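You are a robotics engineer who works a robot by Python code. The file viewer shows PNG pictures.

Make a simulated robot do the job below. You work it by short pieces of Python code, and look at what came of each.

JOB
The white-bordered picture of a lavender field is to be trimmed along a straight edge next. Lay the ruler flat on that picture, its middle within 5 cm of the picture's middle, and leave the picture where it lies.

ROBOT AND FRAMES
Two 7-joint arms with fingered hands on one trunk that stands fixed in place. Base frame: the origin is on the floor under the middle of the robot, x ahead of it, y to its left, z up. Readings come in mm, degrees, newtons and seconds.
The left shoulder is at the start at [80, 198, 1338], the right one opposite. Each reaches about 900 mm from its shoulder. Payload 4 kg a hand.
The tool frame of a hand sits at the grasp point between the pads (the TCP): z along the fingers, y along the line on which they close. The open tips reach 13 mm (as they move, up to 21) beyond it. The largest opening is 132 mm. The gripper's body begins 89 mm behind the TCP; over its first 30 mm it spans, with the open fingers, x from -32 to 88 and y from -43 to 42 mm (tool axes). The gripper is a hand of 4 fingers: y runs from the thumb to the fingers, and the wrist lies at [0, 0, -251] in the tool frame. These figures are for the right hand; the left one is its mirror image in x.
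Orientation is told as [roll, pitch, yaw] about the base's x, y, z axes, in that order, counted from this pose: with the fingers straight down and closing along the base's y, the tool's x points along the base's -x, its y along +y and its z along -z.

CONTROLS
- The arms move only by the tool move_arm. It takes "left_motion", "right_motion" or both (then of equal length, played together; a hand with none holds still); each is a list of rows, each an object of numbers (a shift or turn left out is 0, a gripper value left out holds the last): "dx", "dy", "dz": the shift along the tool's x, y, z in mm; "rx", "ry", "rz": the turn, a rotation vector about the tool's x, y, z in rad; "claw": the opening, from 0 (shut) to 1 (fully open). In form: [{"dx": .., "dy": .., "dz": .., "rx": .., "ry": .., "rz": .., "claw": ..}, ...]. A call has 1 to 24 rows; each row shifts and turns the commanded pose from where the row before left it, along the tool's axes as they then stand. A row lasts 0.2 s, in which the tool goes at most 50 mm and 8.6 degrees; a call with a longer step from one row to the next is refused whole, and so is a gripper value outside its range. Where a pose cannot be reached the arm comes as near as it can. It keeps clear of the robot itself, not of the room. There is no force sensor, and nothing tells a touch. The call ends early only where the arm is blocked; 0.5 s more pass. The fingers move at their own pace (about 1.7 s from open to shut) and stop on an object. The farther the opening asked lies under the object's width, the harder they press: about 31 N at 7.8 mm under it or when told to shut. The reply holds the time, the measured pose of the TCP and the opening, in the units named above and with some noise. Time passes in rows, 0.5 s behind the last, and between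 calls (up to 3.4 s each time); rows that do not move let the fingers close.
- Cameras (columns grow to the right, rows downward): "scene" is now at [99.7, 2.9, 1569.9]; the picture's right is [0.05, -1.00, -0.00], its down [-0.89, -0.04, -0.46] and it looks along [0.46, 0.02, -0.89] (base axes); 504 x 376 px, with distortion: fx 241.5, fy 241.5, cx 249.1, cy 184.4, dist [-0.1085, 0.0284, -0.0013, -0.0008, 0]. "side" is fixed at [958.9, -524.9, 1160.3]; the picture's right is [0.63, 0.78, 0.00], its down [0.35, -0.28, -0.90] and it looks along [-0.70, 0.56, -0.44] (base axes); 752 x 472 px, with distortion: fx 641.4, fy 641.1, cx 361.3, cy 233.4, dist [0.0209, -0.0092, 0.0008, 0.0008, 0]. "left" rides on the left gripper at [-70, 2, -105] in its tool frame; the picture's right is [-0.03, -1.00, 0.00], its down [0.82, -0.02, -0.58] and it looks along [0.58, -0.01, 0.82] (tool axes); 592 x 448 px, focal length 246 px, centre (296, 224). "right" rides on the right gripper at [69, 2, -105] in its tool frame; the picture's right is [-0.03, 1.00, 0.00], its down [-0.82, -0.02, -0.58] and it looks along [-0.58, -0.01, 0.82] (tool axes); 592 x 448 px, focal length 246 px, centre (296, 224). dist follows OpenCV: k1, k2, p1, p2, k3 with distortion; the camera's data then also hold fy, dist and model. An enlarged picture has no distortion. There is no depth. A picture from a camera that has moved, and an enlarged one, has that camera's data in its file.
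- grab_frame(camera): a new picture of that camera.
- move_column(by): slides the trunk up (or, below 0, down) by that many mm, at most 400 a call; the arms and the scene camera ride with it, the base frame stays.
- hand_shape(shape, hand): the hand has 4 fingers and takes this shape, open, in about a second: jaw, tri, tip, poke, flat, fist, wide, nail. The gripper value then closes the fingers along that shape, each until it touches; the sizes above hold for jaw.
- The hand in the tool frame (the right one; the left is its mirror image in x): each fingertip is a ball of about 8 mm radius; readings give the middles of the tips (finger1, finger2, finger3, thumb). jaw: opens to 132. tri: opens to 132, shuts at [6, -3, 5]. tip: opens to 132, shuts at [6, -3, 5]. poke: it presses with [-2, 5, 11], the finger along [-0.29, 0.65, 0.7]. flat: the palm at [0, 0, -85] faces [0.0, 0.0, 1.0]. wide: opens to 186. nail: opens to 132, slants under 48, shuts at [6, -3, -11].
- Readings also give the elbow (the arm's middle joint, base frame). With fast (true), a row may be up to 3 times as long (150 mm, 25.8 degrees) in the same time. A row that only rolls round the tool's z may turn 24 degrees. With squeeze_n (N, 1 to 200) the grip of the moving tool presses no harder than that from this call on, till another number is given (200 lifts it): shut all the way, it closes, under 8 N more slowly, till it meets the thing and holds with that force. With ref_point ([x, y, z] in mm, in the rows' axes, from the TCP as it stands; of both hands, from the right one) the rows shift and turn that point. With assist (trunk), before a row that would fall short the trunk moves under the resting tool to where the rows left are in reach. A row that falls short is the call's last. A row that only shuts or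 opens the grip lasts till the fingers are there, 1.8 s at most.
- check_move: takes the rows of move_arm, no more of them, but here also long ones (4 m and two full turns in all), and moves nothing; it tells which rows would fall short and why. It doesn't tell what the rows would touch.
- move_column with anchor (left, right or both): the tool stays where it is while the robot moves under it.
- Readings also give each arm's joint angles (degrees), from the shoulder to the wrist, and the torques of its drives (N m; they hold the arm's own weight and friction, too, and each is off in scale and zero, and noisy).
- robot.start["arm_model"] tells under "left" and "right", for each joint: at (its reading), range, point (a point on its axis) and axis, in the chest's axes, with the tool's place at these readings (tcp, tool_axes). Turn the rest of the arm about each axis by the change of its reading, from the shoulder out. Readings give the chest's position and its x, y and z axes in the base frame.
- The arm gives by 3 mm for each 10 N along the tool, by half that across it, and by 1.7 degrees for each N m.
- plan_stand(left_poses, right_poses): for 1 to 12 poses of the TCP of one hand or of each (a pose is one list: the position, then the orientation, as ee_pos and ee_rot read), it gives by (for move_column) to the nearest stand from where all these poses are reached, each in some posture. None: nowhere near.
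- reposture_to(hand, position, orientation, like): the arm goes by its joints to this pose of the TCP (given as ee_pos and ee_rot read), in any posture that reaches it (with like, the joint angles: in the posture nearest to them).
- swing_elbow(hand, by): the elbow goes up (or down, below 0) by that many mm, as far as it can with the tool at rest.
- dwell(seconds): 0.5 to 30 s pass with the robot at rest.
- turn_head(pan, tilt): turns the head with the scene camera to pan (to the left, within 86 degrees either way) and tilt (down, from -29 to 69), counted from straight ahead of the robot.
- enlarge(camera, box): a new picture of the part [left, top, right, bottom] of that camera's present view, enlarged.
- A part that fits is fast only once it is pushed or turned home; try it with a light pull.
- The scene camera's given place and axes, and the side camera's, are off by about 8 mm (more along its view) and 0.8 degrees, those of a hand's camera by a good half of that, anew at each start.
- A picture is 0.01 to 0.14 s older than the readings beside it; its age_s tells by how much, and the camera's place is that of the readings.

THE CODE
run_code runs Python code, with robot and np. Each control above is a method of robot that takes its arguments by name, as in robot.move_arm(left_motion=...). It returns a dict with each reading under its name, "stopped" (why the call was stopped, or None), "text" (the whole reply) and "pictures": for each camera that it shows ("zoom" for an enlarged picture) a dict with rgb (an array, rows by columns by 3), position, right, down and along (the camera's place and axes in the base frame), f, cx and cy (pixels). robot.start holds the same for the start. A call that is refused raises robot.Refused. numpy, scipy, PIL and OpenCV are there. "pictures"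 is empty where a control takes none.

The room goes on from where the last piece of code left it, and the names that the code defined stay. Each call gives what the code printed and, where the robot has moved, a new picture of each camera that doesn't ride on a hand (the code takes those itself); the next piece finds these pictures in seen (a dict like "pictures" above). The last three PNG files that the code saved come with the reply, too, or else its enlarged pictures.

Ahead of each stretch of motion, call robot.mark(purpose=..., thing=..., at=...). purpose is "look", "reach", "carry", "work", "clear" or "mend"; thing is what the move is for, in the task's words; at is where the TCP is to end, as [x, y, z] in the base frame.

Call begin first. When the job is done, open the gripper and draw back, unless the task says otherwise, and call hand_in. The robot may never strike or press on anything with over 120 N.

Request:
begin()

```text
The code runs in /workdir/runs/start0.
time: 0.0
left_ee_pos: [374.0, 105.8, 973.6]
left_ee_rot: [-0.1, 0.1, 0.1]
left_opening: 132.0
left_shape: jaw
left_fingertips: [[-18.3, 74.3, 4.3], [18.2, 74.3, 5.7], [17.7, -73.6, 5.3], [-18.5, -73.8, 4.7]]
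left_joint angles: [-17.3, -48.9, 92.0, 71.7, 115.5, 153.2, -137.2]
left_joint torques: [-1.69, 3.58, 16.12, 8.45, 0.12, 0.08, 0.11]
left_elbow: [94.7, 194.2, 1132.4]
right_ee_pos: [366.6, -276.3, 923.4]
right_ee_rot: [-0.1, 0.0, 0.0]
right_opening: 132.1
right_shape: jaw
right_fingertips: [[17.6, 74.3, 4.9], [-18.0, 74.0, 5.0], [-17.5, -73.3, 5.0], [18.3, -74.2, 4.9]]
right_joint angles: [15.4, -39.7, 68.1, 86.6, 114.9, 153.9, 9.4]
right_joint torques: [-0.02, 4.04, 9.37, 5.77, -0.06, 0.07, -0.07]
right_elbow: [82.0, -199.3, 1079.0]
trunk travel left (down, up): [-747.0, 93.0]
chest position: [2.6, -0.9, 1338.0]
chest axes: [[1.0, -0.0002, -0.001], [0.0002, 1.0, 0.0003], [0.001, -0.0003, 1.0]]
head pan, tilt: [2.8, 62.7]
at 0 s; pictures: scene, side
```

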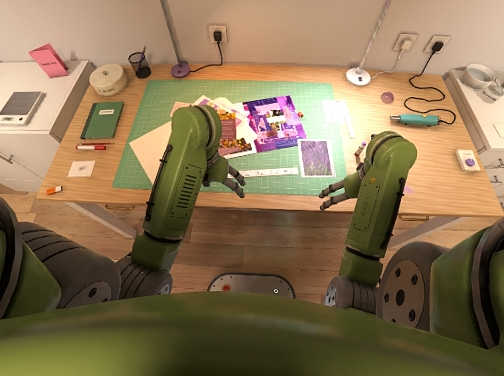

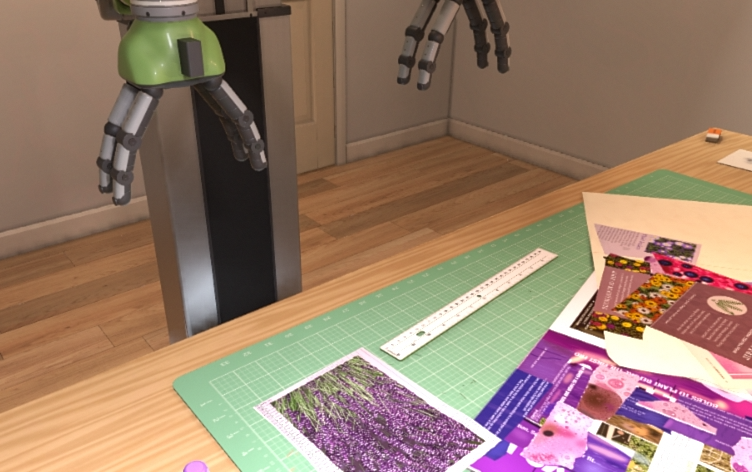

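```python
import numpy as np
from PIL import Image
s=robot.start
print(s.keys())
for k,v in s['pictures'].items():
    print(k,{a:(b if a!='rgb' else b.shape) for a,b in v.items()})
z1=robot.enlarge(camera='scene',box=[210,110,350,210])
z2=robot.enlarge(camera='side',box=[360,220,580,380])
z3=robot.enlarge(camera='side',box=[230,320,520,472])
for z in (z1,z2,z3):
    print({a:(b if a!='rgb' else b.shape) for a,b in z['pictures']['zoom'].items()})
print(s['arm_model'])
```

```text
dict_keys(['stopped', 'text', 'time', 'left_ee_pos', 'left_ee_rot', 'left_opening', 'left_shape', 'left_fingertips', 'left_joint angles', 'left_joint torques', 'left_elbow', 'right_ee_pos', 'right_ee_rot', 'right_opening', 'right_shape', 'right_fingertips', 'right_joint angles', 'right_joint torques', 'right_elbow', 'trunk travel left (down, up)', 'chest position', 'chest axes', 'head pan, tilt', 'pictures', 'arm_model'])
scene {'position': array([  99.7,    2.9, 1569.9]), 'right': array([ 4.930e-02, -9.988e-01, -3.000e-04]), 'down': array([-0.8882, -0.0437, -0.4573]), 'along': array([ 0.4567,  0.0228, -0.8893]), 'f': 241.5, 'cx': 249.1, 'cy': 184.4, 'fy': 241.5, 'dist': array([-0.1085,  0.0284, -0.0013, -0.0008,  0.    ]), 'model': 'radial', 'age_s': 0.023, 'rgb': (376, 504, 3)}
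right {'position': array([ 296.8, -276.5, 1028.5]), 'right': array([0.0253, 0.9997, 0.0013]), 'down': array([ 0.8174, -0.0214,  0.5757]), 'along': array([ 0.5755, -0.0136, -0.8177]), 'f': 246.2, 'cx': 296.0, 'cy': 224.0, 'age_s': 0.039, 'rgb': (448, 592, 3)}
left {'position': array([ 443.5,  108.5, 1078.7]), 'right': array([ 2.590e-02, -9.997e-01,  2.000e-04]), 'down': array([-0.816 , -0.0211,  0.5778]), 'along': array([-0.5776, -0.0151, -0.8162]), 'f': 246.2, 'cx': 296.0, 'cy': 224.0, 'age_s': 0.023, 'rgb': (448, 592, 3)}
side {'position': array([ 958.9, -524.9, 1160.3]), 'right': array([0.6301, 0.7765, 0.    ]), 'down': array([ 0.3452, -0.2801, -0.8958]), 'along': array([-0.6956,  0.5644, -0.4445]), 'f': 641.4, 'cx': 361.3, 'cy': 233.4, 'fy': 641.1, 'dist': array([ 0.0209, -0.0092,  0.0008,  0.0008,  0.    ]), 'model': 'radial', 'age_s': 0.046, 'rgb': (472, 752, 3)}
{'position': array([  99.7,    2.9, 1569.9]), 'right': array([ 4.930e-02, -9.988e-01, -3.000e-04]), 'down': array([-0.8882, -0.0437, -0.4573]), 'along': array([ 0.4567,  0.0228, -0.8893]), 'f': 848.2, 'cx': 138.9, 'cy': 276.5, 'age_s': 0.023, 'rgb': (376, 504, 3)}
{'position': array([ 958.9, -524.9, 1160.3]), 'right': array([0.6301, 0.7765, 0.    ]), 'down': array([ 0.3452, -0.2801, -0.8958]), 'along': array([-0.6956,  0.5644, -0.4445]), 'f': 1891.9, 'cx': 56.4, 'cy': 39.6, 'age_s': 0.046, 'rgb': (472, 752, 3)}
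{'position': array([ 958.9, -524.9, 1160.3]), 'right': array([0.6301, 0.7765, 0.    ]), 'down': array([ 0.3452, -0.2801, -0.8958]), 'along': array([-0.6956,  0.5644, -0.4445]), 'f': 1666.3, 'cx': 340.6, 'cy': -166.8, 'age_s': 0.046, 'rgb': (472, 752, 3)}
{'left': {'at': [-17.29, -48.92, 92.04, 71.72, 115.47, 153.23, -137.24], 'range': [[-107.0, 107.0], [-66.0, 124.0], [-26.0, 95.0], [2.0, 147.0], [-164.0, 164.0], [-164.0, 164.0], [-172.0, 172.0]], 'point': [[78.6, 197.9, 100.2], [78.7, 197.9, 0.2], [-42.1, 235.5, -110.3], [92.7, 193.5, -208.1], [191.8, 162.7, -199.7], [371.5, 106.7, -112.4], [371.6, 106.7, -182.4]], 'axis': [[-0.001, 0.0003, 1.0], [-0.2972, -0.9548, 0.0], [-0.2972, -0.9548, 0.0], [-0.2972, -0.9548, 0.0], [-0.8661, 0.2696, -0.421], [-0.6367, 0.5882, 0.4985], [-0.0017, 0.001, 1.0]], 'slides': [False, False, False, False, False, False, False], 'tcp': [371.9, 106.5, -363.7], 'tool_axes': [[-1.0, -0.0002, -0.0016], [-0.0002, 1.0, -0.001], [0.0017, -0.001, -1.0]]}, 'right': {'at': [15.42, -39.68, 68.08, 86.65, 114.85, 153.92, 9.45], 'range': [[-107.0, 107.0], [-66.0, 124.0], [-26.0, 95.0], [2.0, 147.0], [-164.0, 164.0], [-164.0, 164.0], [-172.0, 172.0]], 'point': [[78.6, -197.2, 100.3], [78.7, -197.2, 0.3], [-24.6, -168.7, -129.1], [83.1, -198.4, -259.6], [183.1, -226.0, -250.8], [364.2, -276.0, -162.7], [364.3, -276.0, -232.7]], 'axis': [[0.001, -0.0003, -1.0], [-0.266, -0.964, 0.0], [-0.266, -0.964, 0.0], [-0.266, -0.964, 0.0], [0.8729, -0.2408, 0.4243], [0.8548, 0.1417, -0.4992], [0.0011, -0.0002, -1.0]], 'slides': [False, False, False, False, False, False, False], 'tcp': [364.5, -276.0, -414.1], 'tool_axes': [[-1.0, 0.0003, -0.0011], [0.0003, 1.0, -0.0002], [0.0011, -0.0002, -1.0]]}}
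at 0 s; pictures: 002_zoom.png, 003_zoom.png, 004_zoom.png
```

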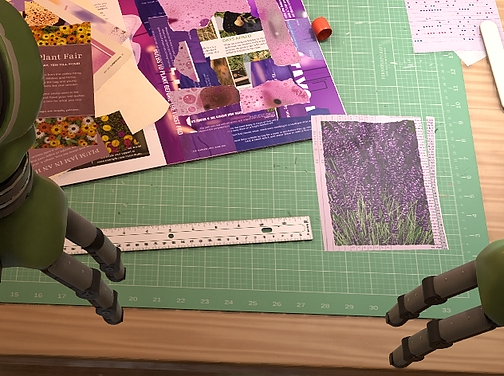

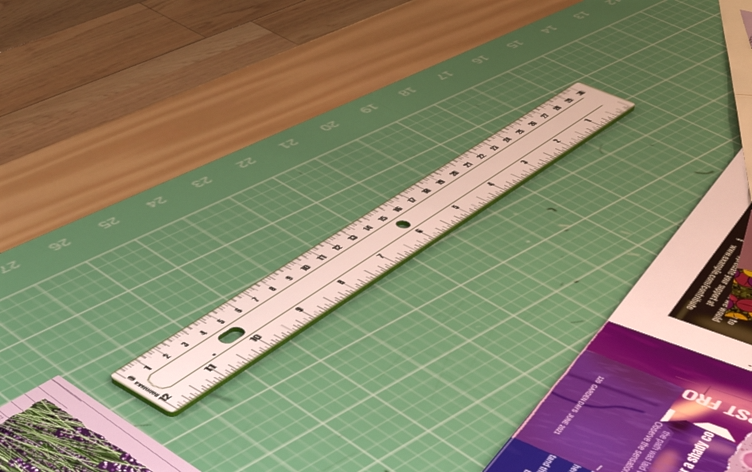

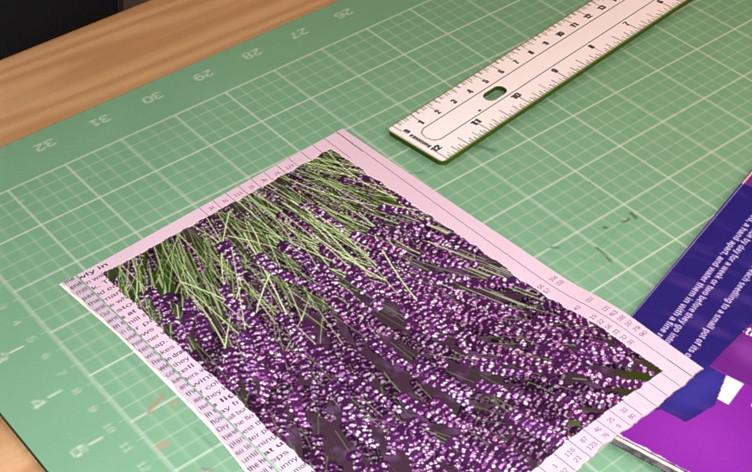

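```python
import cv2
def ray(c,u,v):
    if 'dist' in c and c['dist'] is not None:
        K=np.array([[c['f'],0,c['cx']],[0,c.get('fy',c['f']),c['cy']],[0,0,1]])
        p=cv2.undistortPoints(np.array([[[u,v]]],float),K,np.array(c['dist'],float))[0,0]
    else:
        p=np.array([(u-c['cx'])/c['f'],(v-c['cy'])/c['f']])
    d=np.array(c['right'])*p[0]+np.array(c['down'])*p[1]+np.array(c['along'])
    return np.array(c['position'],float),d/np.linalg.norm(d)
def onz(c,u,v,z):
    o,d=ray(c,u,v); return o+d*(z-o[2])/d[2]
def tri(*obs):
    A=np.zeros((3,3));b=np.zeros(3);R=[]
    for c,u,v in obs:
        o,d=ray(c,u,v);M=np.eye(3)-np.outer(d,d);A+=M;b+=M@o;R.append((o,M))
    p=np.linalg.solve(A,b)
    return p,[round(float(np.linalg.norm(M@(p-o))),1) for o,M in R]
def proj(c,P):
    q=np.array(P,float)-c['position']
    x=np.array([q@c['right'],q@c['down'],q@c['along']])
    if 'dist' in c:
        K=np.array([[c['f'],0,c['cx']],[0,c.get('fy',c['f']),c['cy']],[0,0,1]])
        return cv2.projectPoints(x[None],np.zeros(3),np.zeros(3),K,np.array(c['dist'],float))[0][0,0]
    return np.array([c['cx']+c['f']*x[0]/x[2],c['cy']+c['f']*x[1]/x[2]])
np.set_printoptions(precision=1,suppress=True)
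Z1,Z2,Z3=[z['pictures']['zoom'] for z in (z1,z2,z3)]
print('ruler right near',tri((Z1,312,239),(Z2,111,376)))
print('ruler right far',tri((Z1,309,216),(Z2,172,412)))
print('hole oval',tri((Z1,266,230),(Z2,231,334)))
print('hole mid',tri((Z1,171,236),(Z2,403,224)))
print('pic near left',tri((Z1,325,251),(Z3,343,129)))
print('pic near right',tri((Z1,448,249),(Z3,60,283)))
print('pic far left',tri((Z1,311,116),(Z3,703,368)))
for k in ('left','right'):
    g=robot.grab_frame(camera=k)['pictures'][k]
    Image.fromarray(g['rgb']).resize((1184,896),Image.LANCZOS).save(k+'0.png')
    globals()[k+'0']=g
```

```text
ruler right near (array([ 561.6, -168.5,  767.9]), [7.8, 7.8])
ruler right far (array([ 590.1, -166.1,  768.6]), [7.7, 7.7])
hole oval (array([ 569.7, -118.7,  768.1]), [8.1, 8.1])
hole mid (array([557.2, -14.5, 767.6]), [7.5, 7.5])
pic near left (array([ 548.7, -181.7,  766.6]), [7.2, 7.2])
pic near right (array([ 558. , -314.6,  768.3]), [6.9, 6.9])
pic far left (array([ 724.2, -173.8,  771. ]), [8.7, 8.7])
at 0 s; pictures: left0.png, right0.png
```

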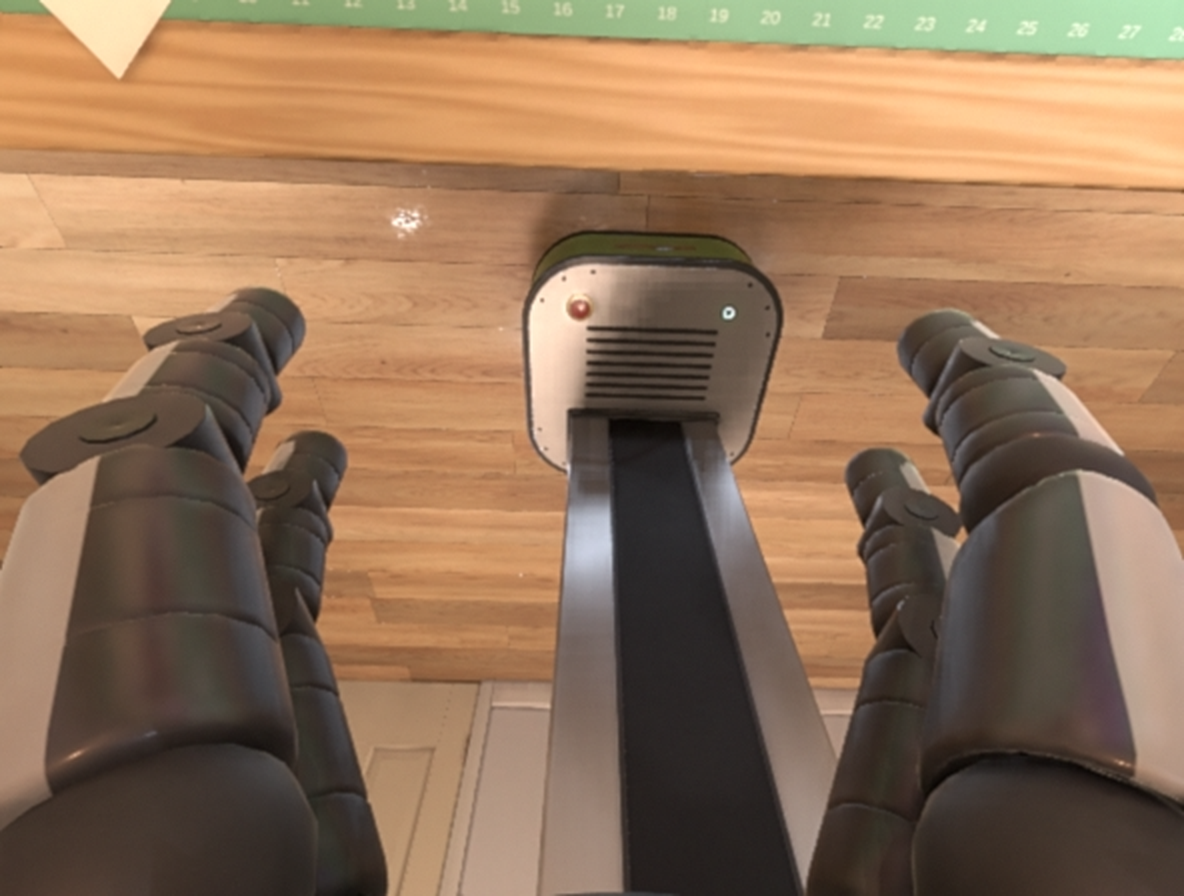

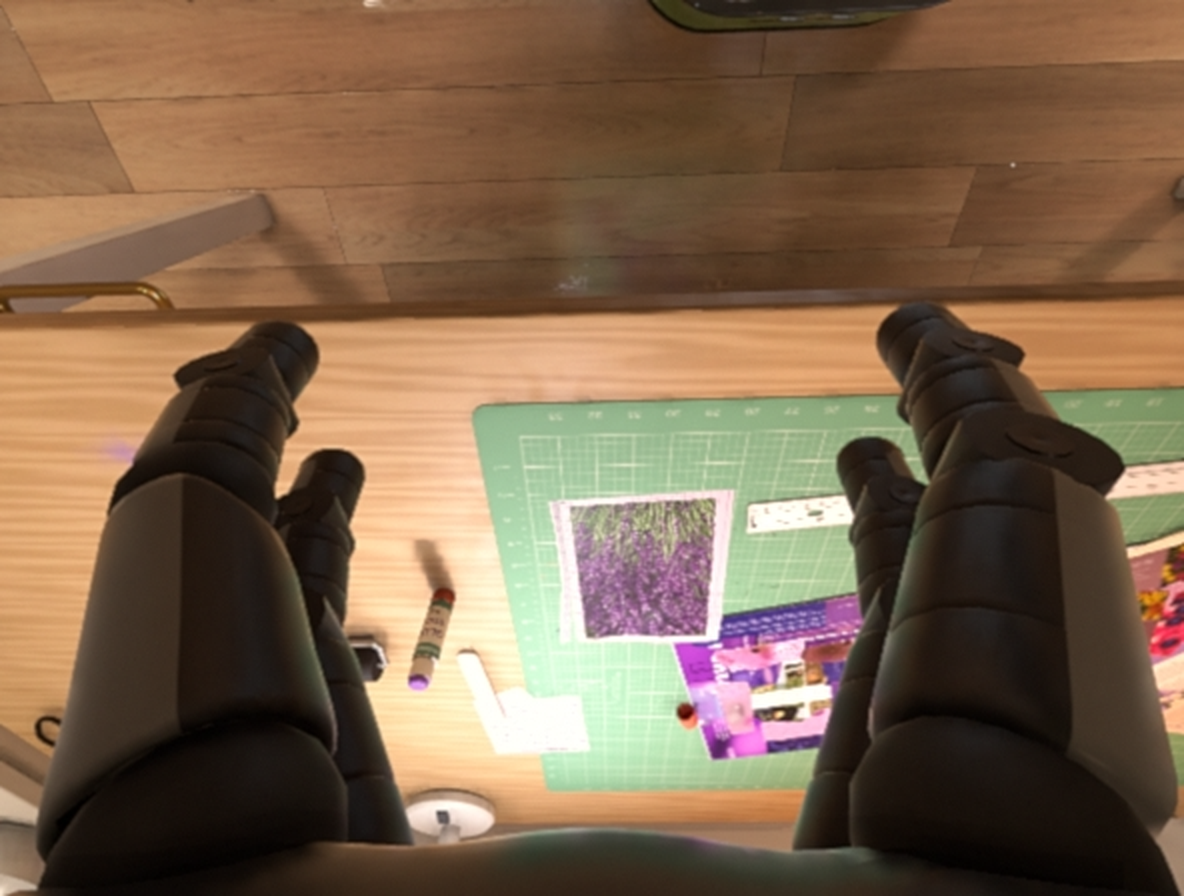

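```python
z4=robot.enlarge(camera='scene',box=[285,85,415,190]); Z4=z4['pictures']['zoom']
z5=robot.enlarge(camera='right',box=[170,190,440,390]); Z5=z5['pictures']['zoom']
z6=robot.enlarge(camera='side',box=[440,250,565,330]); Z6=z6['pictures']['zoom']
for n,Z in (('a',Z4),('b',Z5),('c',Z6)):
    im=Image.fromarray(Z['rgb']); im.resize((im.width*2,im.height*2),Image.LANCZOS).save(n+'.png'); print(im.size)
```

```text
(504, 376)
(592, 448)
(752, 472)
at 0 s; pictures: a.png, b.png, c.png
```

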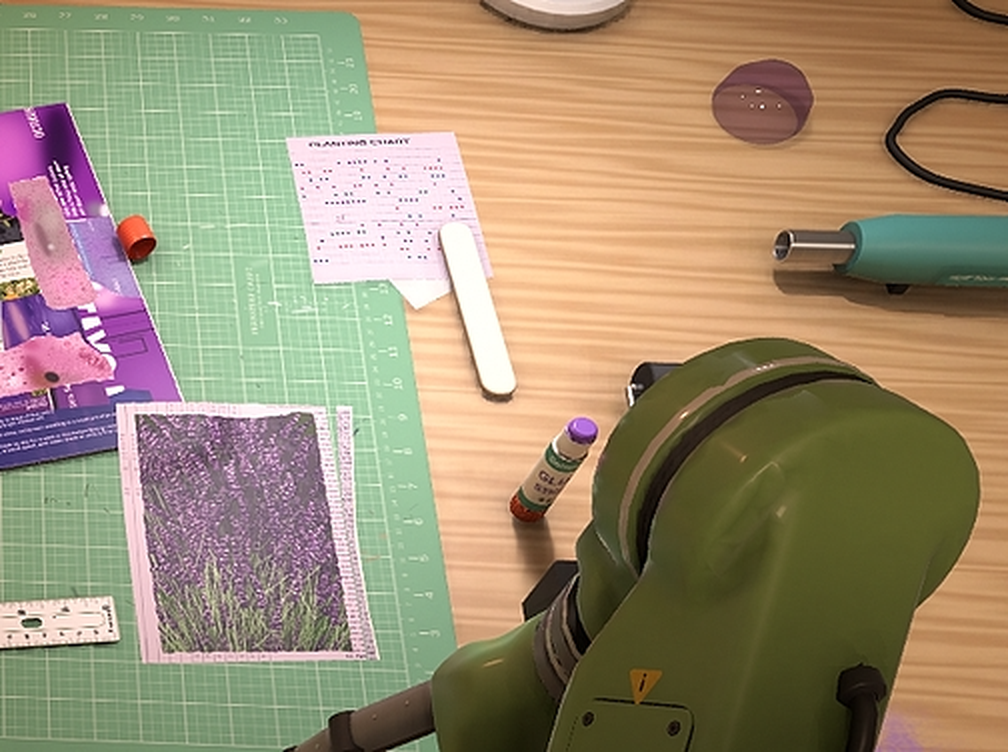

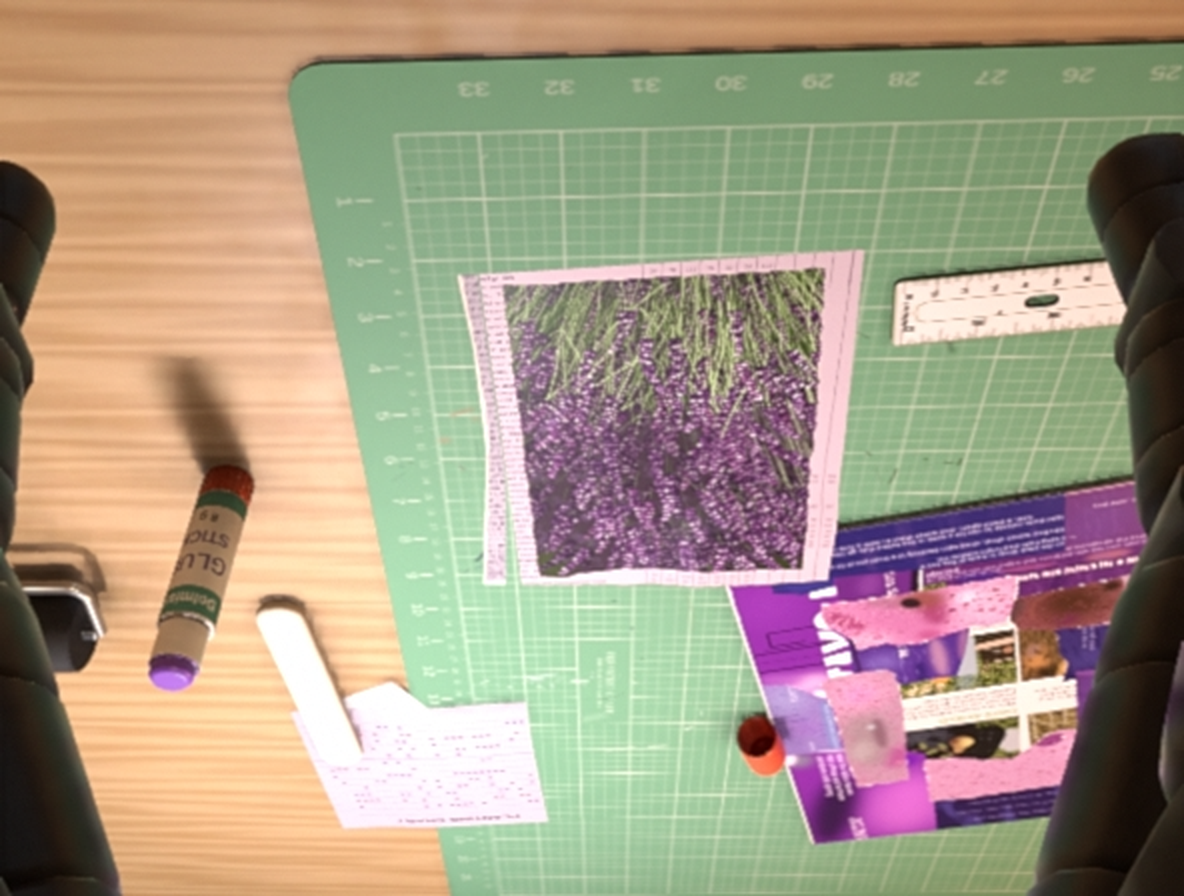

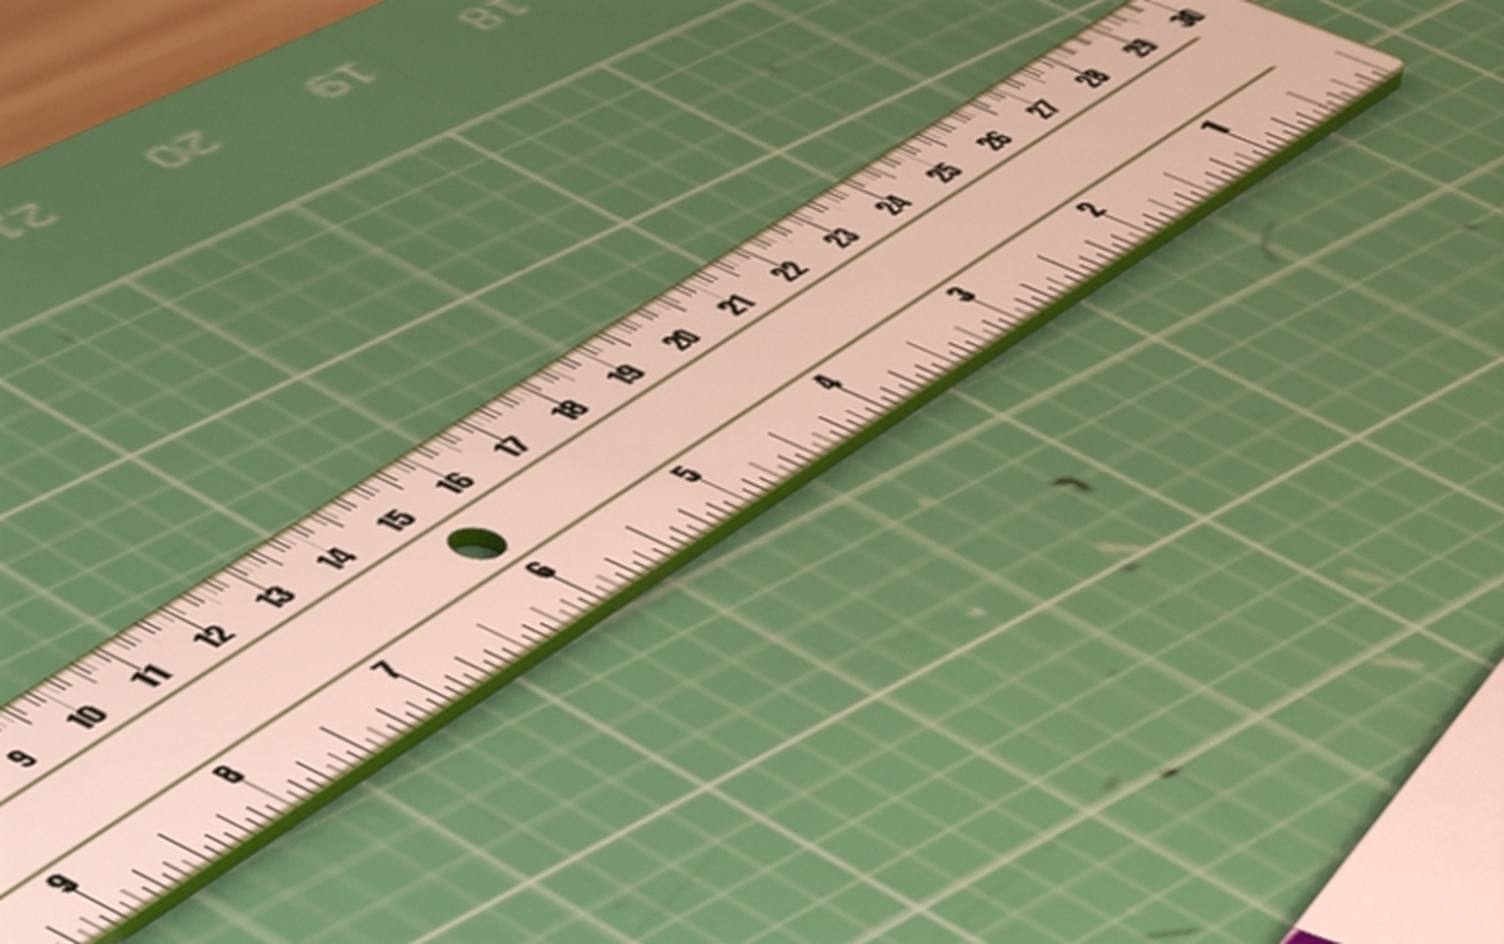

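```python
def h(u,v): return ((u+0.5)/2-0.5,(v+0.5)/2-0.5)
pts={
'rul_rn':[(Z1,312,239),(Z2,111,376),(Z5,*h(893,279))],
'rul_rf':[(Z1,309,216),(Z2,172,412),(Z5,*h(893,345))],
'oval':[(Z1,266,230),(Z2,231,334),(Z5,*h(1042,301))],
'pic_nl':[(Z1,325,251),(Z3,343,129),(Z5,*h(864,250))],
'pic_nr':[(Z1,448,249),(Z3,60,283),(Z5,*h(458,275))],
'pic_fl':[(Z1,311,116),(Z3,703,368),(Z5,*h(828,582))],
'pic_fr':[(Z4,*h(351,406)),(Z5,*h(484,583))],
'glue_top':[(Z4,*h(582,429)),(Z5,*h(172,675))],
'glue_bot':[(Z4,*h(528,508)),(Z5,*h(229,480))],
'cap':[(Z4,*h(142,245)),(Z5,*h(760,742))],
'bone':[(Z4,*h(500,395)),(Z5,*h(280,600))],
'magcorner':[(Z4,*h(68,102)),(Z5,*h(815,843))],
}
for k,o in pts.items():
    print(k,tri(*o), 'pairs', [tri(o[i],o[-1])[0] for i in range(len(o)-1)])
for k,(u,v) in dict(a=(111,376),b=(172,412),c=(579,83),d=(635,104),mid=(403,224)).items():
    print(k,onz(Z2,u,v,767),onz(Z2,u,v,760))
for yaw in (-83,97):
    print(yaw,robot.plan_stand(right_poses=[[557,-14,770,0,0,yaw],[557,-14,850,0,0,yaw],[640,-245,770,0,0,yaw],[640,-245,770,0,0,0]]))
```

```text
rul_rn (array([ 554.7, -166.1,  758.9]), [15.2, 5.2, 12.4]) pairs [array([ 572.4, -162.9,  736.6]), array([ 544.3, -165.4,  753.4])]
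rul_rf (array([ 583.8, -163. ,  760. ]), [14.6, 5.5, 11.5]) pairs [array([ 601.2, -159.7,  740.4]), array([ 573.9, -162. ,  754.3])]
oval (array([ 563.3, -115.4,  760.3]), [14.7, 5.6, 11.2]) pairs [array([ 576.3, -110.8,  745.6]), array([ 553.8, -114.5,  754.7])]
pic_nl (array([ 541.4, -178.9,  758.3]), [14.5, 4.8, 11.9]) pairs [array([ 556. , -176.3,  739.3]), array([ 531.3, -177.7,  752.6])]
pic_nr (array([ 549.9, -313.7,  758.5]), [15.1, 5.0, 12.9]) pairs [array([ 593.5, -327.9,  699.3]), array([ 538.2, -313.4,  752.9])]
pic_fl (array([ 720.6, -170.4,  762.1]), [14.2, 6.9, 10.0]) pairs [array([ 746.1, -167.5,  741.6]), array([ 711.7, -169.6,  756.2])]
pic_fr (array([ 779.3, -327.6,  713.8]), [6.1, 6.1]) pairs [array([ 779.3, -327.6,  713.8])]
glue_top (array([ 709.5, -437.9,  793.9]), [1.1, 1.1]) pairs [array([ 709.5, -437.9,  793.9])]
glue_bot (array([ 726.1, -448. ,  687.1]), [2.4, 2.4]) pairs [array([ 726.1, -448. ,  687.1])]
cap (array([ 878. , -188.5,  746.6]), [8.4, 8.4]) pairs [array([ 878. , -188.5,  746.6])]
bone (array([ 805.7, -434.8,  701.8]), [3.7, 3.7]) pairs [array([ 805.7, -434.8,  701.8])]
magcorner (array([1015.7, -143.5,  739.2]), [9.6, 9.6]) pairs [array([1015.7, -143.5,  739.2])]
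a [ 557.6 -175.1  767. ] [ 550.5 -168.9  760. ]
b [ 585.7 -172.2  767. ] [ 579.  -165.9  760. ]
c [524.5 128.4 767. ] [516.8 140.  760. ]
d [552.2 131.2 767. ] [545.  142.8 760. ]
mid [554.7 -22.5 767. ] [547.5 -13.5 760. ]
-83 {'stopped': None, 'text': 'by: -300.0', 'by': -300.0, 'pictures': {}}
97 {'stopped': None, 'text': 'by: -300.0', 'by': -300.0, 'pictures': {}}
at 0 s; pictures: scene, side
```

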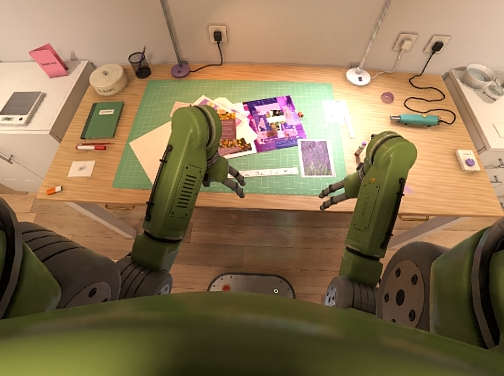

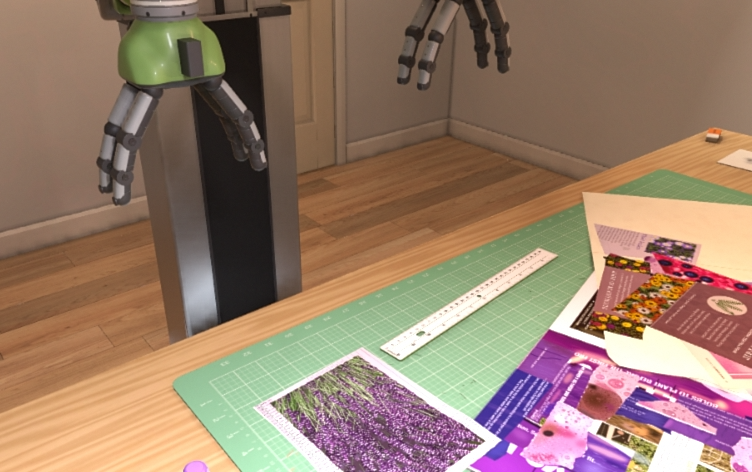

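```python
from scipy.spatial.transform import Rotation as Rot
R0=np.diag([-1.,1,-1])
def Rof(rpy): return Rot.from_euler('xyz',rpy,degrees=True).as_matrix()@R0
for hand in ('right','left'):
  for P in ([548,-14,760,0,0,-83],[548,-14,760,0,0,97],[630,-243,760,0,0,0],[630,-243,760,0,0,-83],[630,-243,760,0,0,97],[630,-243,760,0,0,180]):
    print(hand,P,robot.plan_stand(**{hand+'_poses':[P]})['by'])
def rows_to(p0,R_0,p1,R_1,n,claw=None):
    rows=[];rv=Rot.from_matrix(R_0.T@R_1).as_rotvec()/n
    R=R_0.copy()
    for i in range(n):
        d=R.T@((np.array(p1,float)-p0)/n)
        r=dict(dx=d[0],dy=d[1],dz=d[2],rx=rv[0],ry=rv[1],rz=rv[2])
        if claw is not None: r['claw']=claw
        rows.append({k:float(v) for k,v in r.items()})
        R=R@Rot.from_rotvec(rv).as_matrix()
    return rows
for yaw in (-83,97):
    rows=rows_to(np.array(s['right_ee_pos']),Rof(s['right_ee_rot']),[548,-14,760],Rof([0,0,yaw]),12)
    print(robot.check_move(right_motion=rows)['text'])
```

```text
right [548, -14, 760, 0, 0, -83] -200.0
right [548, -14, 760, 0, 0, 97] -200.0
right [630, -243, 760, 0, 0, 0] -300.0
right [630, -243, 760, 0, 0, -83] -300.0
right [630, -243, 760, 0, 0, 97] -300.0
right [630, -243, 760, 0, 0, 180] -300.0
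left [548, -14, 760, 0, 0, -83] -300.0
left [548, -14, 760, 0, 0, 97] -300.0
left [630, -243, 760, 0, 0, 0] None
left [630, -243, 760, 0, 0, -83] None
left [630, -243, 760, 0, 0, 97] None
left [630, -243, 760, 0, 0, 180] None
every row is in reach
right fingertips at the last pose, as now bent (base frame): [[618.0, 13.0, 756.0], [622.0, -22.0, 755.0], [476.0, -40.0, 755.0], [471.0, -5.0, 755.0]]
every row is in reach
right fingertips at the last pose, as now bent (base frame): [[476.0, -40.0, 756.0], [471.0, -5.0, 756.0], [618.0, 13.0, 756.0], [623.0, -23.0, 756.0]]
at 0 s; pictures: scene, side
```

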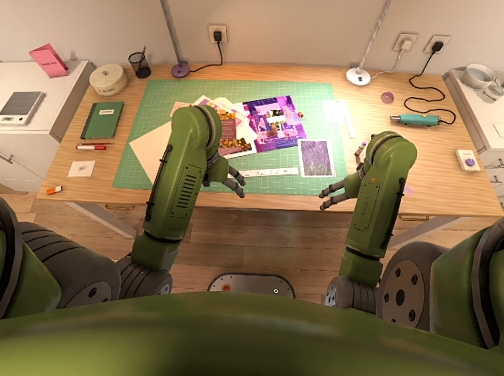

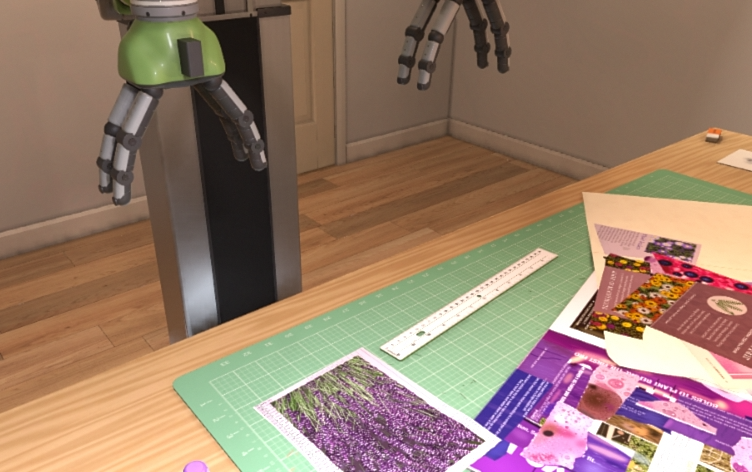

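```python
p0=np.array(s['right_ee_pos']);Rs=Rof(s['right_ee_rot'])
for yaw in (-83,97):
  for yaw2 in (yaw,3):
    rows=rows_to(p0,Rs,[548,-14,830],Rof([0,0,yaw]),3)+rows_to(np.array([548,-14,830]),Rof([0,0,yaw]),[548,-14,745],Rof([0,0,yaw]),3)
    rows+=rows_to(np.array([548,-14,745]),Rof([0,0,yaw]),[548,-14,800],Rof([0,0,yaw]),1)
    rows+=rows_to(np.array([548,-14,800]),Rof([0,0,yaw]),[630,-243,800],Rof([0,0,yaw2]),6)
    rows+=rows_to(np.array([630,-243,800]),Rof([0,0,yaw2]),[630,-243,745],Rof([0,0,yaw2]),4)
    print(yaw,yaw2,robot.check_move(right_motion=rows)['text'])
from scipy.optimize import least_squares
def fk(hand,q,full=False):
    m=s['arm_model'][hand];R=np.eye(3);t=np.zeros(3);P=[]
    for i in range(7):
        p=np.array(m['point'][i]);a=np.array(m['axis'][i]);a=a/np.linalg.norm(a)
        P.append(R@p+t)
        Ri=Rot.from_rotvec(a*np.radians(q[i]-m['at'][i])).as_matrix()
        t=R@(p-Ri@p)+t;R=R@Ri
    out=(R@np.array(m['tcp'])+t,R@np.array(m['tool_axes']).T)
    return out+(P,) if full else out
def ik(hand,P,Rt,q0,cz=1338):
    m=s['arm_model'][hand];rg=np.array(m['range'])
    def f(q):
        p,R=fk(hand,q)
        return np.r_[p+[2.6,-0.9,cz]-P,200*Rot.from_matrix(R.T@Rt).as_rotvec(),0.01*(q-q0)]
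    r=least_squares(f,np.clip(q0,rg[:,0]+1e-3,rg[:,1]-1e-3),bounds=(rg[:,0],rg[:,1]))
    return r.x,np.linalg.norm(r.fun[:6])
q0=np.array(s['right_joint angles'])
for cz in (1338,1288,1238):
  for P,y in (([548,-14,750],-83),([548,-14,750],97),([630,-243,750],3)):
    print(cz,P,y,ik('right',np.array(P),Rof([0,0,y]),q0,cz))
```

```text
-83 -83 every row is in reach
right fingertips at the last pose, as now bent (base frame): [[700.0, -216.0, 740.0], [704.0, -251.0, 740.0], [557.0, -269.0, 740.0], [553.0, -234.0, 740.0]]
-83 3 every row is in reach
right fingertips at the last pose, as now bent (base frame): [[607.0, -170.0, 740.0], [643.0, -168.0, 741.0], [650.0, -316.0, 740.0], [614.0, -318.0, 740.0]]
97 97 every row is in reach
right fingertips at the last pose, as now bent (base frame): [[557.0, -269.0, 740.0], [553.0, -234.0, 740.0], [700.0, -216.0, 741.0], [704.0, -251.0, 740.0]]
97 3 every row is in reach
right fingertips at the last pose, as now bent (base frame): [[607.0, -170.0, 741.0], [643.0, -168.0, 741.0], [651.0, -316.0, 740.0], [615.0, -317.0, 740.0]]
1338 [548, -14, 750] -83 (array([-21.6,  24.6,  14.5,  43.1, 149.7,  98.9, 164.3]), np.float64(0.011751168758782092))
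1338 [548, -14, 750] 97 (array([-21.6,  22.9,  19.7,  38.4, 150.4,  97.2, -15. ]), np.float64(0.00888438238874237))
1338 [630, -243, 750] 3 (array([  4.7,  51.8,  -5.5,  22.6, 156.7,  81.6,  59. ]), np.float64(0.07302629370263275))
1288 [548, -14, 750] -83 (array([-21.6,  20.2,  20.7,  50.9, 143.4, 112.2, 157.9]), np.float64(0.009078795789811021))
1288 [548, -14, 750] 97 (array([-21.6,  17.4,  28.7,  43.8, 144.8, 109.4, -20.7]), np.float64(0.006158668835415178))
1288 [630, -243, 750] 3 (array([  4.7,  36.8,  12.2,  34.6, 148.9, 100.7,  51.2]), np.float64(0.014391350010518179))
1238 [548, -14, 750] -83 (array([-21.6,  18.6,  24.6,  57.2, 136.1, 125.2, 150.6]), np.float64(0.00799505876751813))
1238 [548, -14, 750] 97 (array([-21.6,  14.3,  36.3,  46.9, 138.8, 120.6, -26.7]), np.float64(0.004960510591815589))
1238 [630, -243, 750] 3 (array([  4.7,  31.9,  20.5,  40.5, 142.6, 113.7,  44.9]), np.float64(0.009487965863091866))
at 0 s; pictures: scene, side
```

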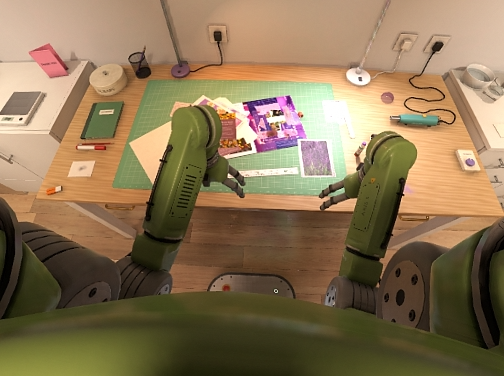

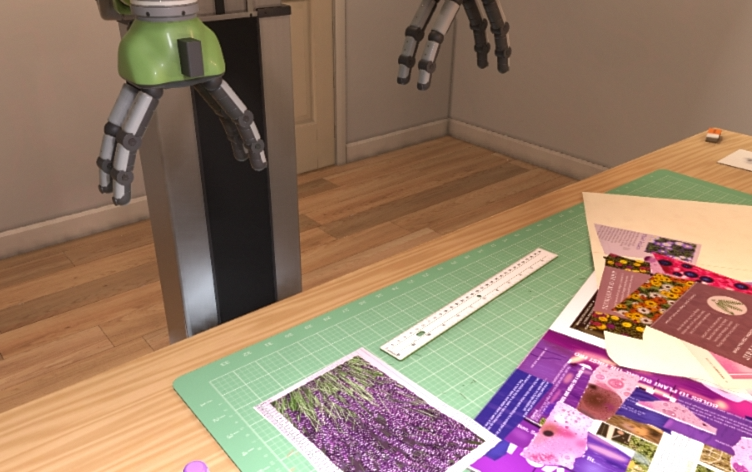

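```python
za=robot.enlarge(camera='side',box=[80,130,290,230]); ZA=za['pictures']['zoom']
zb=robot.enlarge(camera='side',box=[380,20,530,110]); ZB=zb['pictures']['zoom']
def tips(st,hand):
    return np.array(st[hand+'_ee_pos'])+np.array(st[hand+'_fingertips'])@Rof(st[hand+'_ee_rot']).T
def draw(c,P,name,sc=2,r=8):
    im=cv2.resize(np.ascontiguousarray(c['rgb']),None,fx=sc,fy=sc,interpolation=cv2.INTER_CUBIC)
    for p in P:
        u=(proj(c,p)+0.5)*sc-0.5; d=(np.array(p)-c['position'])@c['along']
        cv2.circle(im,(int(round(u[0])),int(round(u[1]))),max(2,int(r*c['f']*sc/d)),(255,0,0),1)
    Image.fromarray(im).save(name)
draw(ZA,tips(s,'right'),'a.png');draw(ZB,tips(s,'left'),'b.png');draw(right0,tips(s,'right'),'c.png')
```

```text
at 0 s; pictures: a.png, b.png, c.png
```

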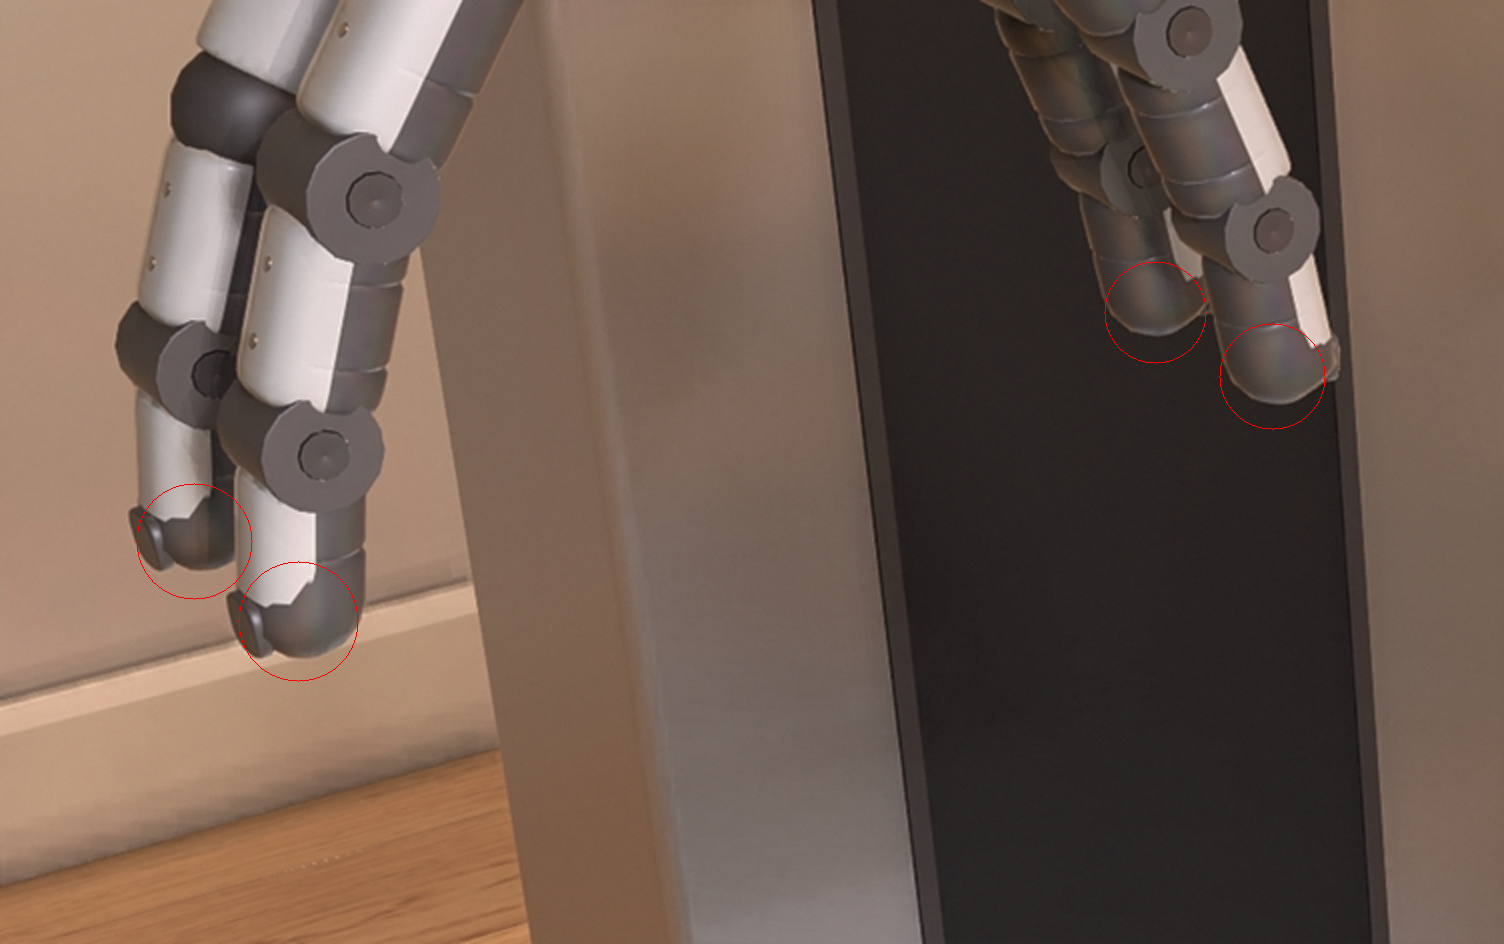

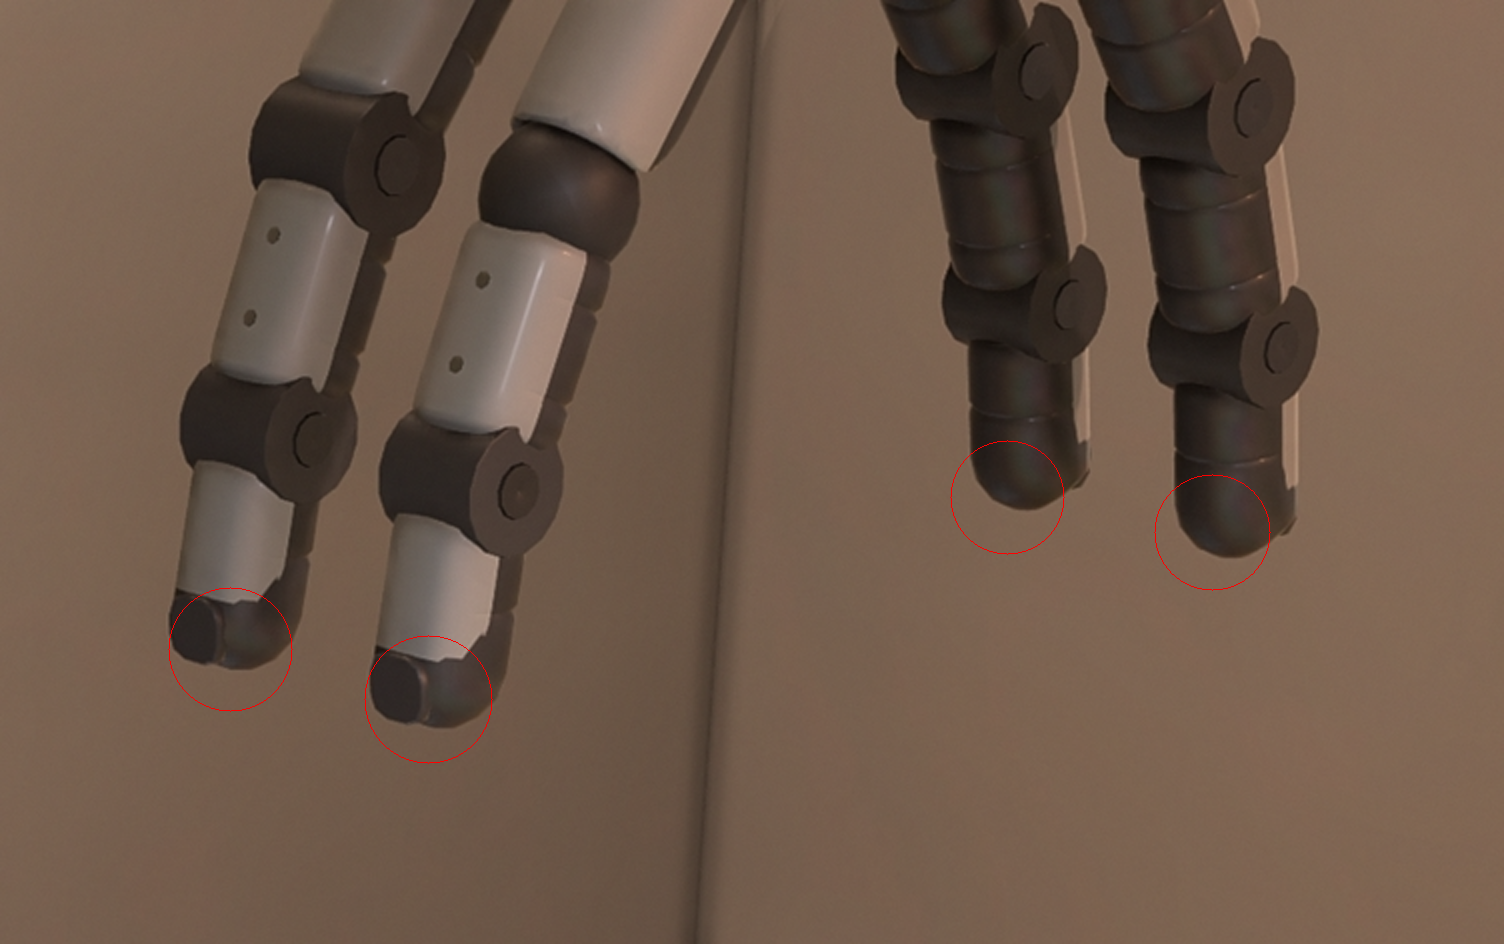

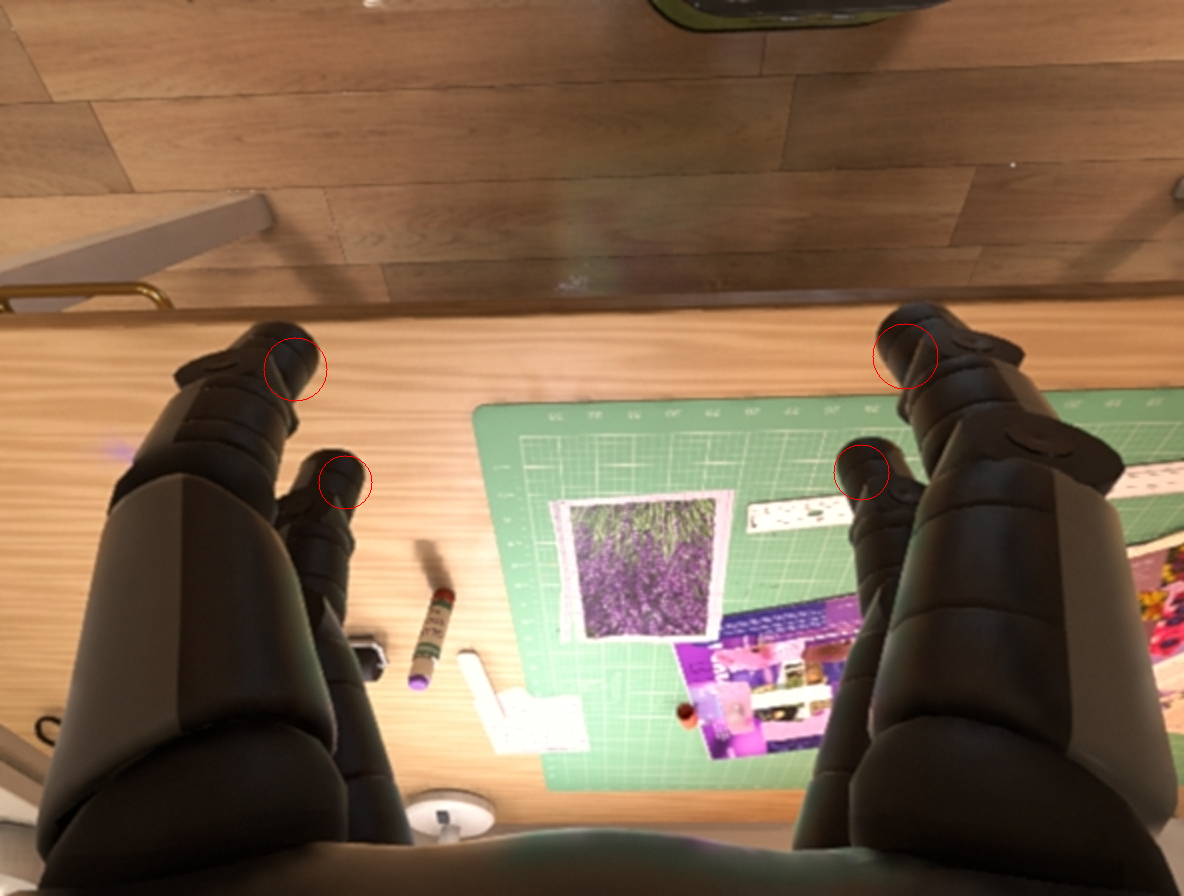

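```python
def cam_id(c):
    p=np.array(c['position'])
    if np.linalg.norm(p-[958.9,-524.9,1160.3])<1: return 'side'
    if p[2]>1400: return 'scene'
    return 'right'
def corr(c,e):
    # e: 3 shift, 3 rot(deg) in camera axes
    A=np.array([c['right'],c['down'],c['along']],float).T
    U,_,Vt=np.linalg.svd(A);A=U@Vt
    A2=A@Rot.from_rotvec(np.radians(e[3:])).as_matrix()
    d=dict(c);d['position']=np.array(c['position'])+A@e[:3];d['right'],d['down'],d['along']=A2.T
    return d
TR=tips(s,'right');TL=tips(s,'left')
known=[(ZA,h(1155,285),TR[0]),(ZA,h(1277,352),TR[1]),(ZA,h(305,600),TR[2]),(ZA,h(203,515),TR[3]),
(ZB,h(1229,501),TL[0]),(ZB,h(1026,455),TL[1]),(ZB,h(243,608),TL[2]),(ZB,h(443,663),TL[3]),
(right0,h(912,338),TR[0]),(right0,h(866,466),TR[1]),(right0,h(336,478),TR[2]),(right0,h(283,357),TR[3])]
P2={k:list(v) for k,v in pts.items() if k not in('glue_top','glue_bot','cap','bone')}
P2['mid']=[(Z1,171,236),(Z2,403,224),(Z6,*h(477,543))]
P2['matc']=[(Z5,*h(396,135)),(s['pictures']['side'],208,383)]
del P2['matc']
hz=dict(rul_rn=2.5,rul_rf=2.5,oval=2.5,mid=2.5,pic_nl=0.2,pic_nr=0.2,pic_fl=2,pic_fr=0.2,magcorner=2)
names=list(P2)
sig={'scene':np.array([4,4,7,.5,.5,.5]),'side':np.array([4,4,7,.5,.5,.5]),'right':np.array([2.5,2.5,3.5,.3,.3,.3])}
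def unpack(x):
    E={k:x[6*i:6*i+6] for i,k in enumerate(sig)}
    return E,x[18],{k:np.r_[x[19+2*i:21+2*i],x[18]+hz[k]] for i,k in enumerate(names)}
def res(x):
    E,zt,PP=unpack(x);r=[E[k]/sig[k] for k in sig]
    def e(c,uv,P,sm):
        cc=corr(c,E[cam_id(c)]);d=(P-cc['position'])@cc['along']
        return (proj(cc,P)-uv)*d/c['f']/sm
    for c,uv,P in known: r.append(e(c,uv,P,1.0))
    for k in names:
        for c,u,v in P2[k]: r.append(e(c,np.array([u,v]),PP[k],1.2 if cam_id(c)=='scene' else 0.7))
    return np.concatenate(r)
x0=np.r_[np.zeros(18),755,np.concatenate([onz(*P2[k][-1],757)[:2] for k in names])]
sol=least_squares(res,x0);E,zt,PP=unpack(sol.x)
print(E,zt,np.sqrt(np.diag(np.linalg.inv(sol.jac.T@sol.jac)))[18],sol.cost,len(sol.fun));print(PP)
C=lambda c:corr(c,E[cam_id(c)])
rc=np.array([onz(C(Z2),u,v,zt+2.5) for u,v in ((111,376),(172,412),(579,83),(635,104))])
print(rc,rc.mean(0),np.linalg.norm(rc[0]-rc[2]),np.linalg.norm(rc[0]-rc[1]),np.linalg.norm(rc[2]-rc[3]))
d=rc[2]+rc[3]-rc[0]-rc[1];print(np.degrees(np.arctan2(d[1],d[0])))
print('glue',onz(C(Z5),*h(229,480),zt+5),'cap',onz(C(Z5),*h(760,730),zt))
print('pic mid',np.mean([PP[k] for k in names if k.startswith('pic')],0))
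```

```text
{'scene': array([ 2.2,  1.3, -0.3, -1.4,  0. ,  0.3]), 'side': array([ 1.8,  1.2,  0.8, -0.2, -0.2,  0. ]), 'right': array([ 1.4,  2.4,  3.9,  0.1, -0.3,  0.1])} 750.9964801277833 0.9225312456193885 23.352453918304086 92
{'rul_rn': array([ 546.4, -167.7,  753.5]), 'rul_rf': array([ 575.8, -164.3,  753.5]), 'oval': array([ 555.8, -116.9,  753.5]), 'pic_nl': array([ 533.5, -179.7,  751.2]), 'pic_nr': array([ 540.8, -314.5,  751.2]), 'pic_fl': array([ 713. , -171.3,  753. ]), 'pic_fr': array([ 716.8, -317.4,  751.2]), 'magcorner': array([ 962.6, -149.5,  753. ]), 'mid': array([544.6, -12.1, 753.5])}
[[ 547.6 -167.7  753.5]
 [ 576.3 -164.6  753.5]
 [ 514.   141.2  753.5]
 [ 542.3  144.2  753.5]] [545.1 -11.7 753.5] 310.7826176085232 28.895949053203708 28.4457213872768
96.25041913504312
glue [ 638.6 -411.   756. ] cap [ 842.3 -189.1  751. ]
pic mid [ 626.  -245.7  751.6]
at 0 s; pictures: none, as the robot has not moved
```

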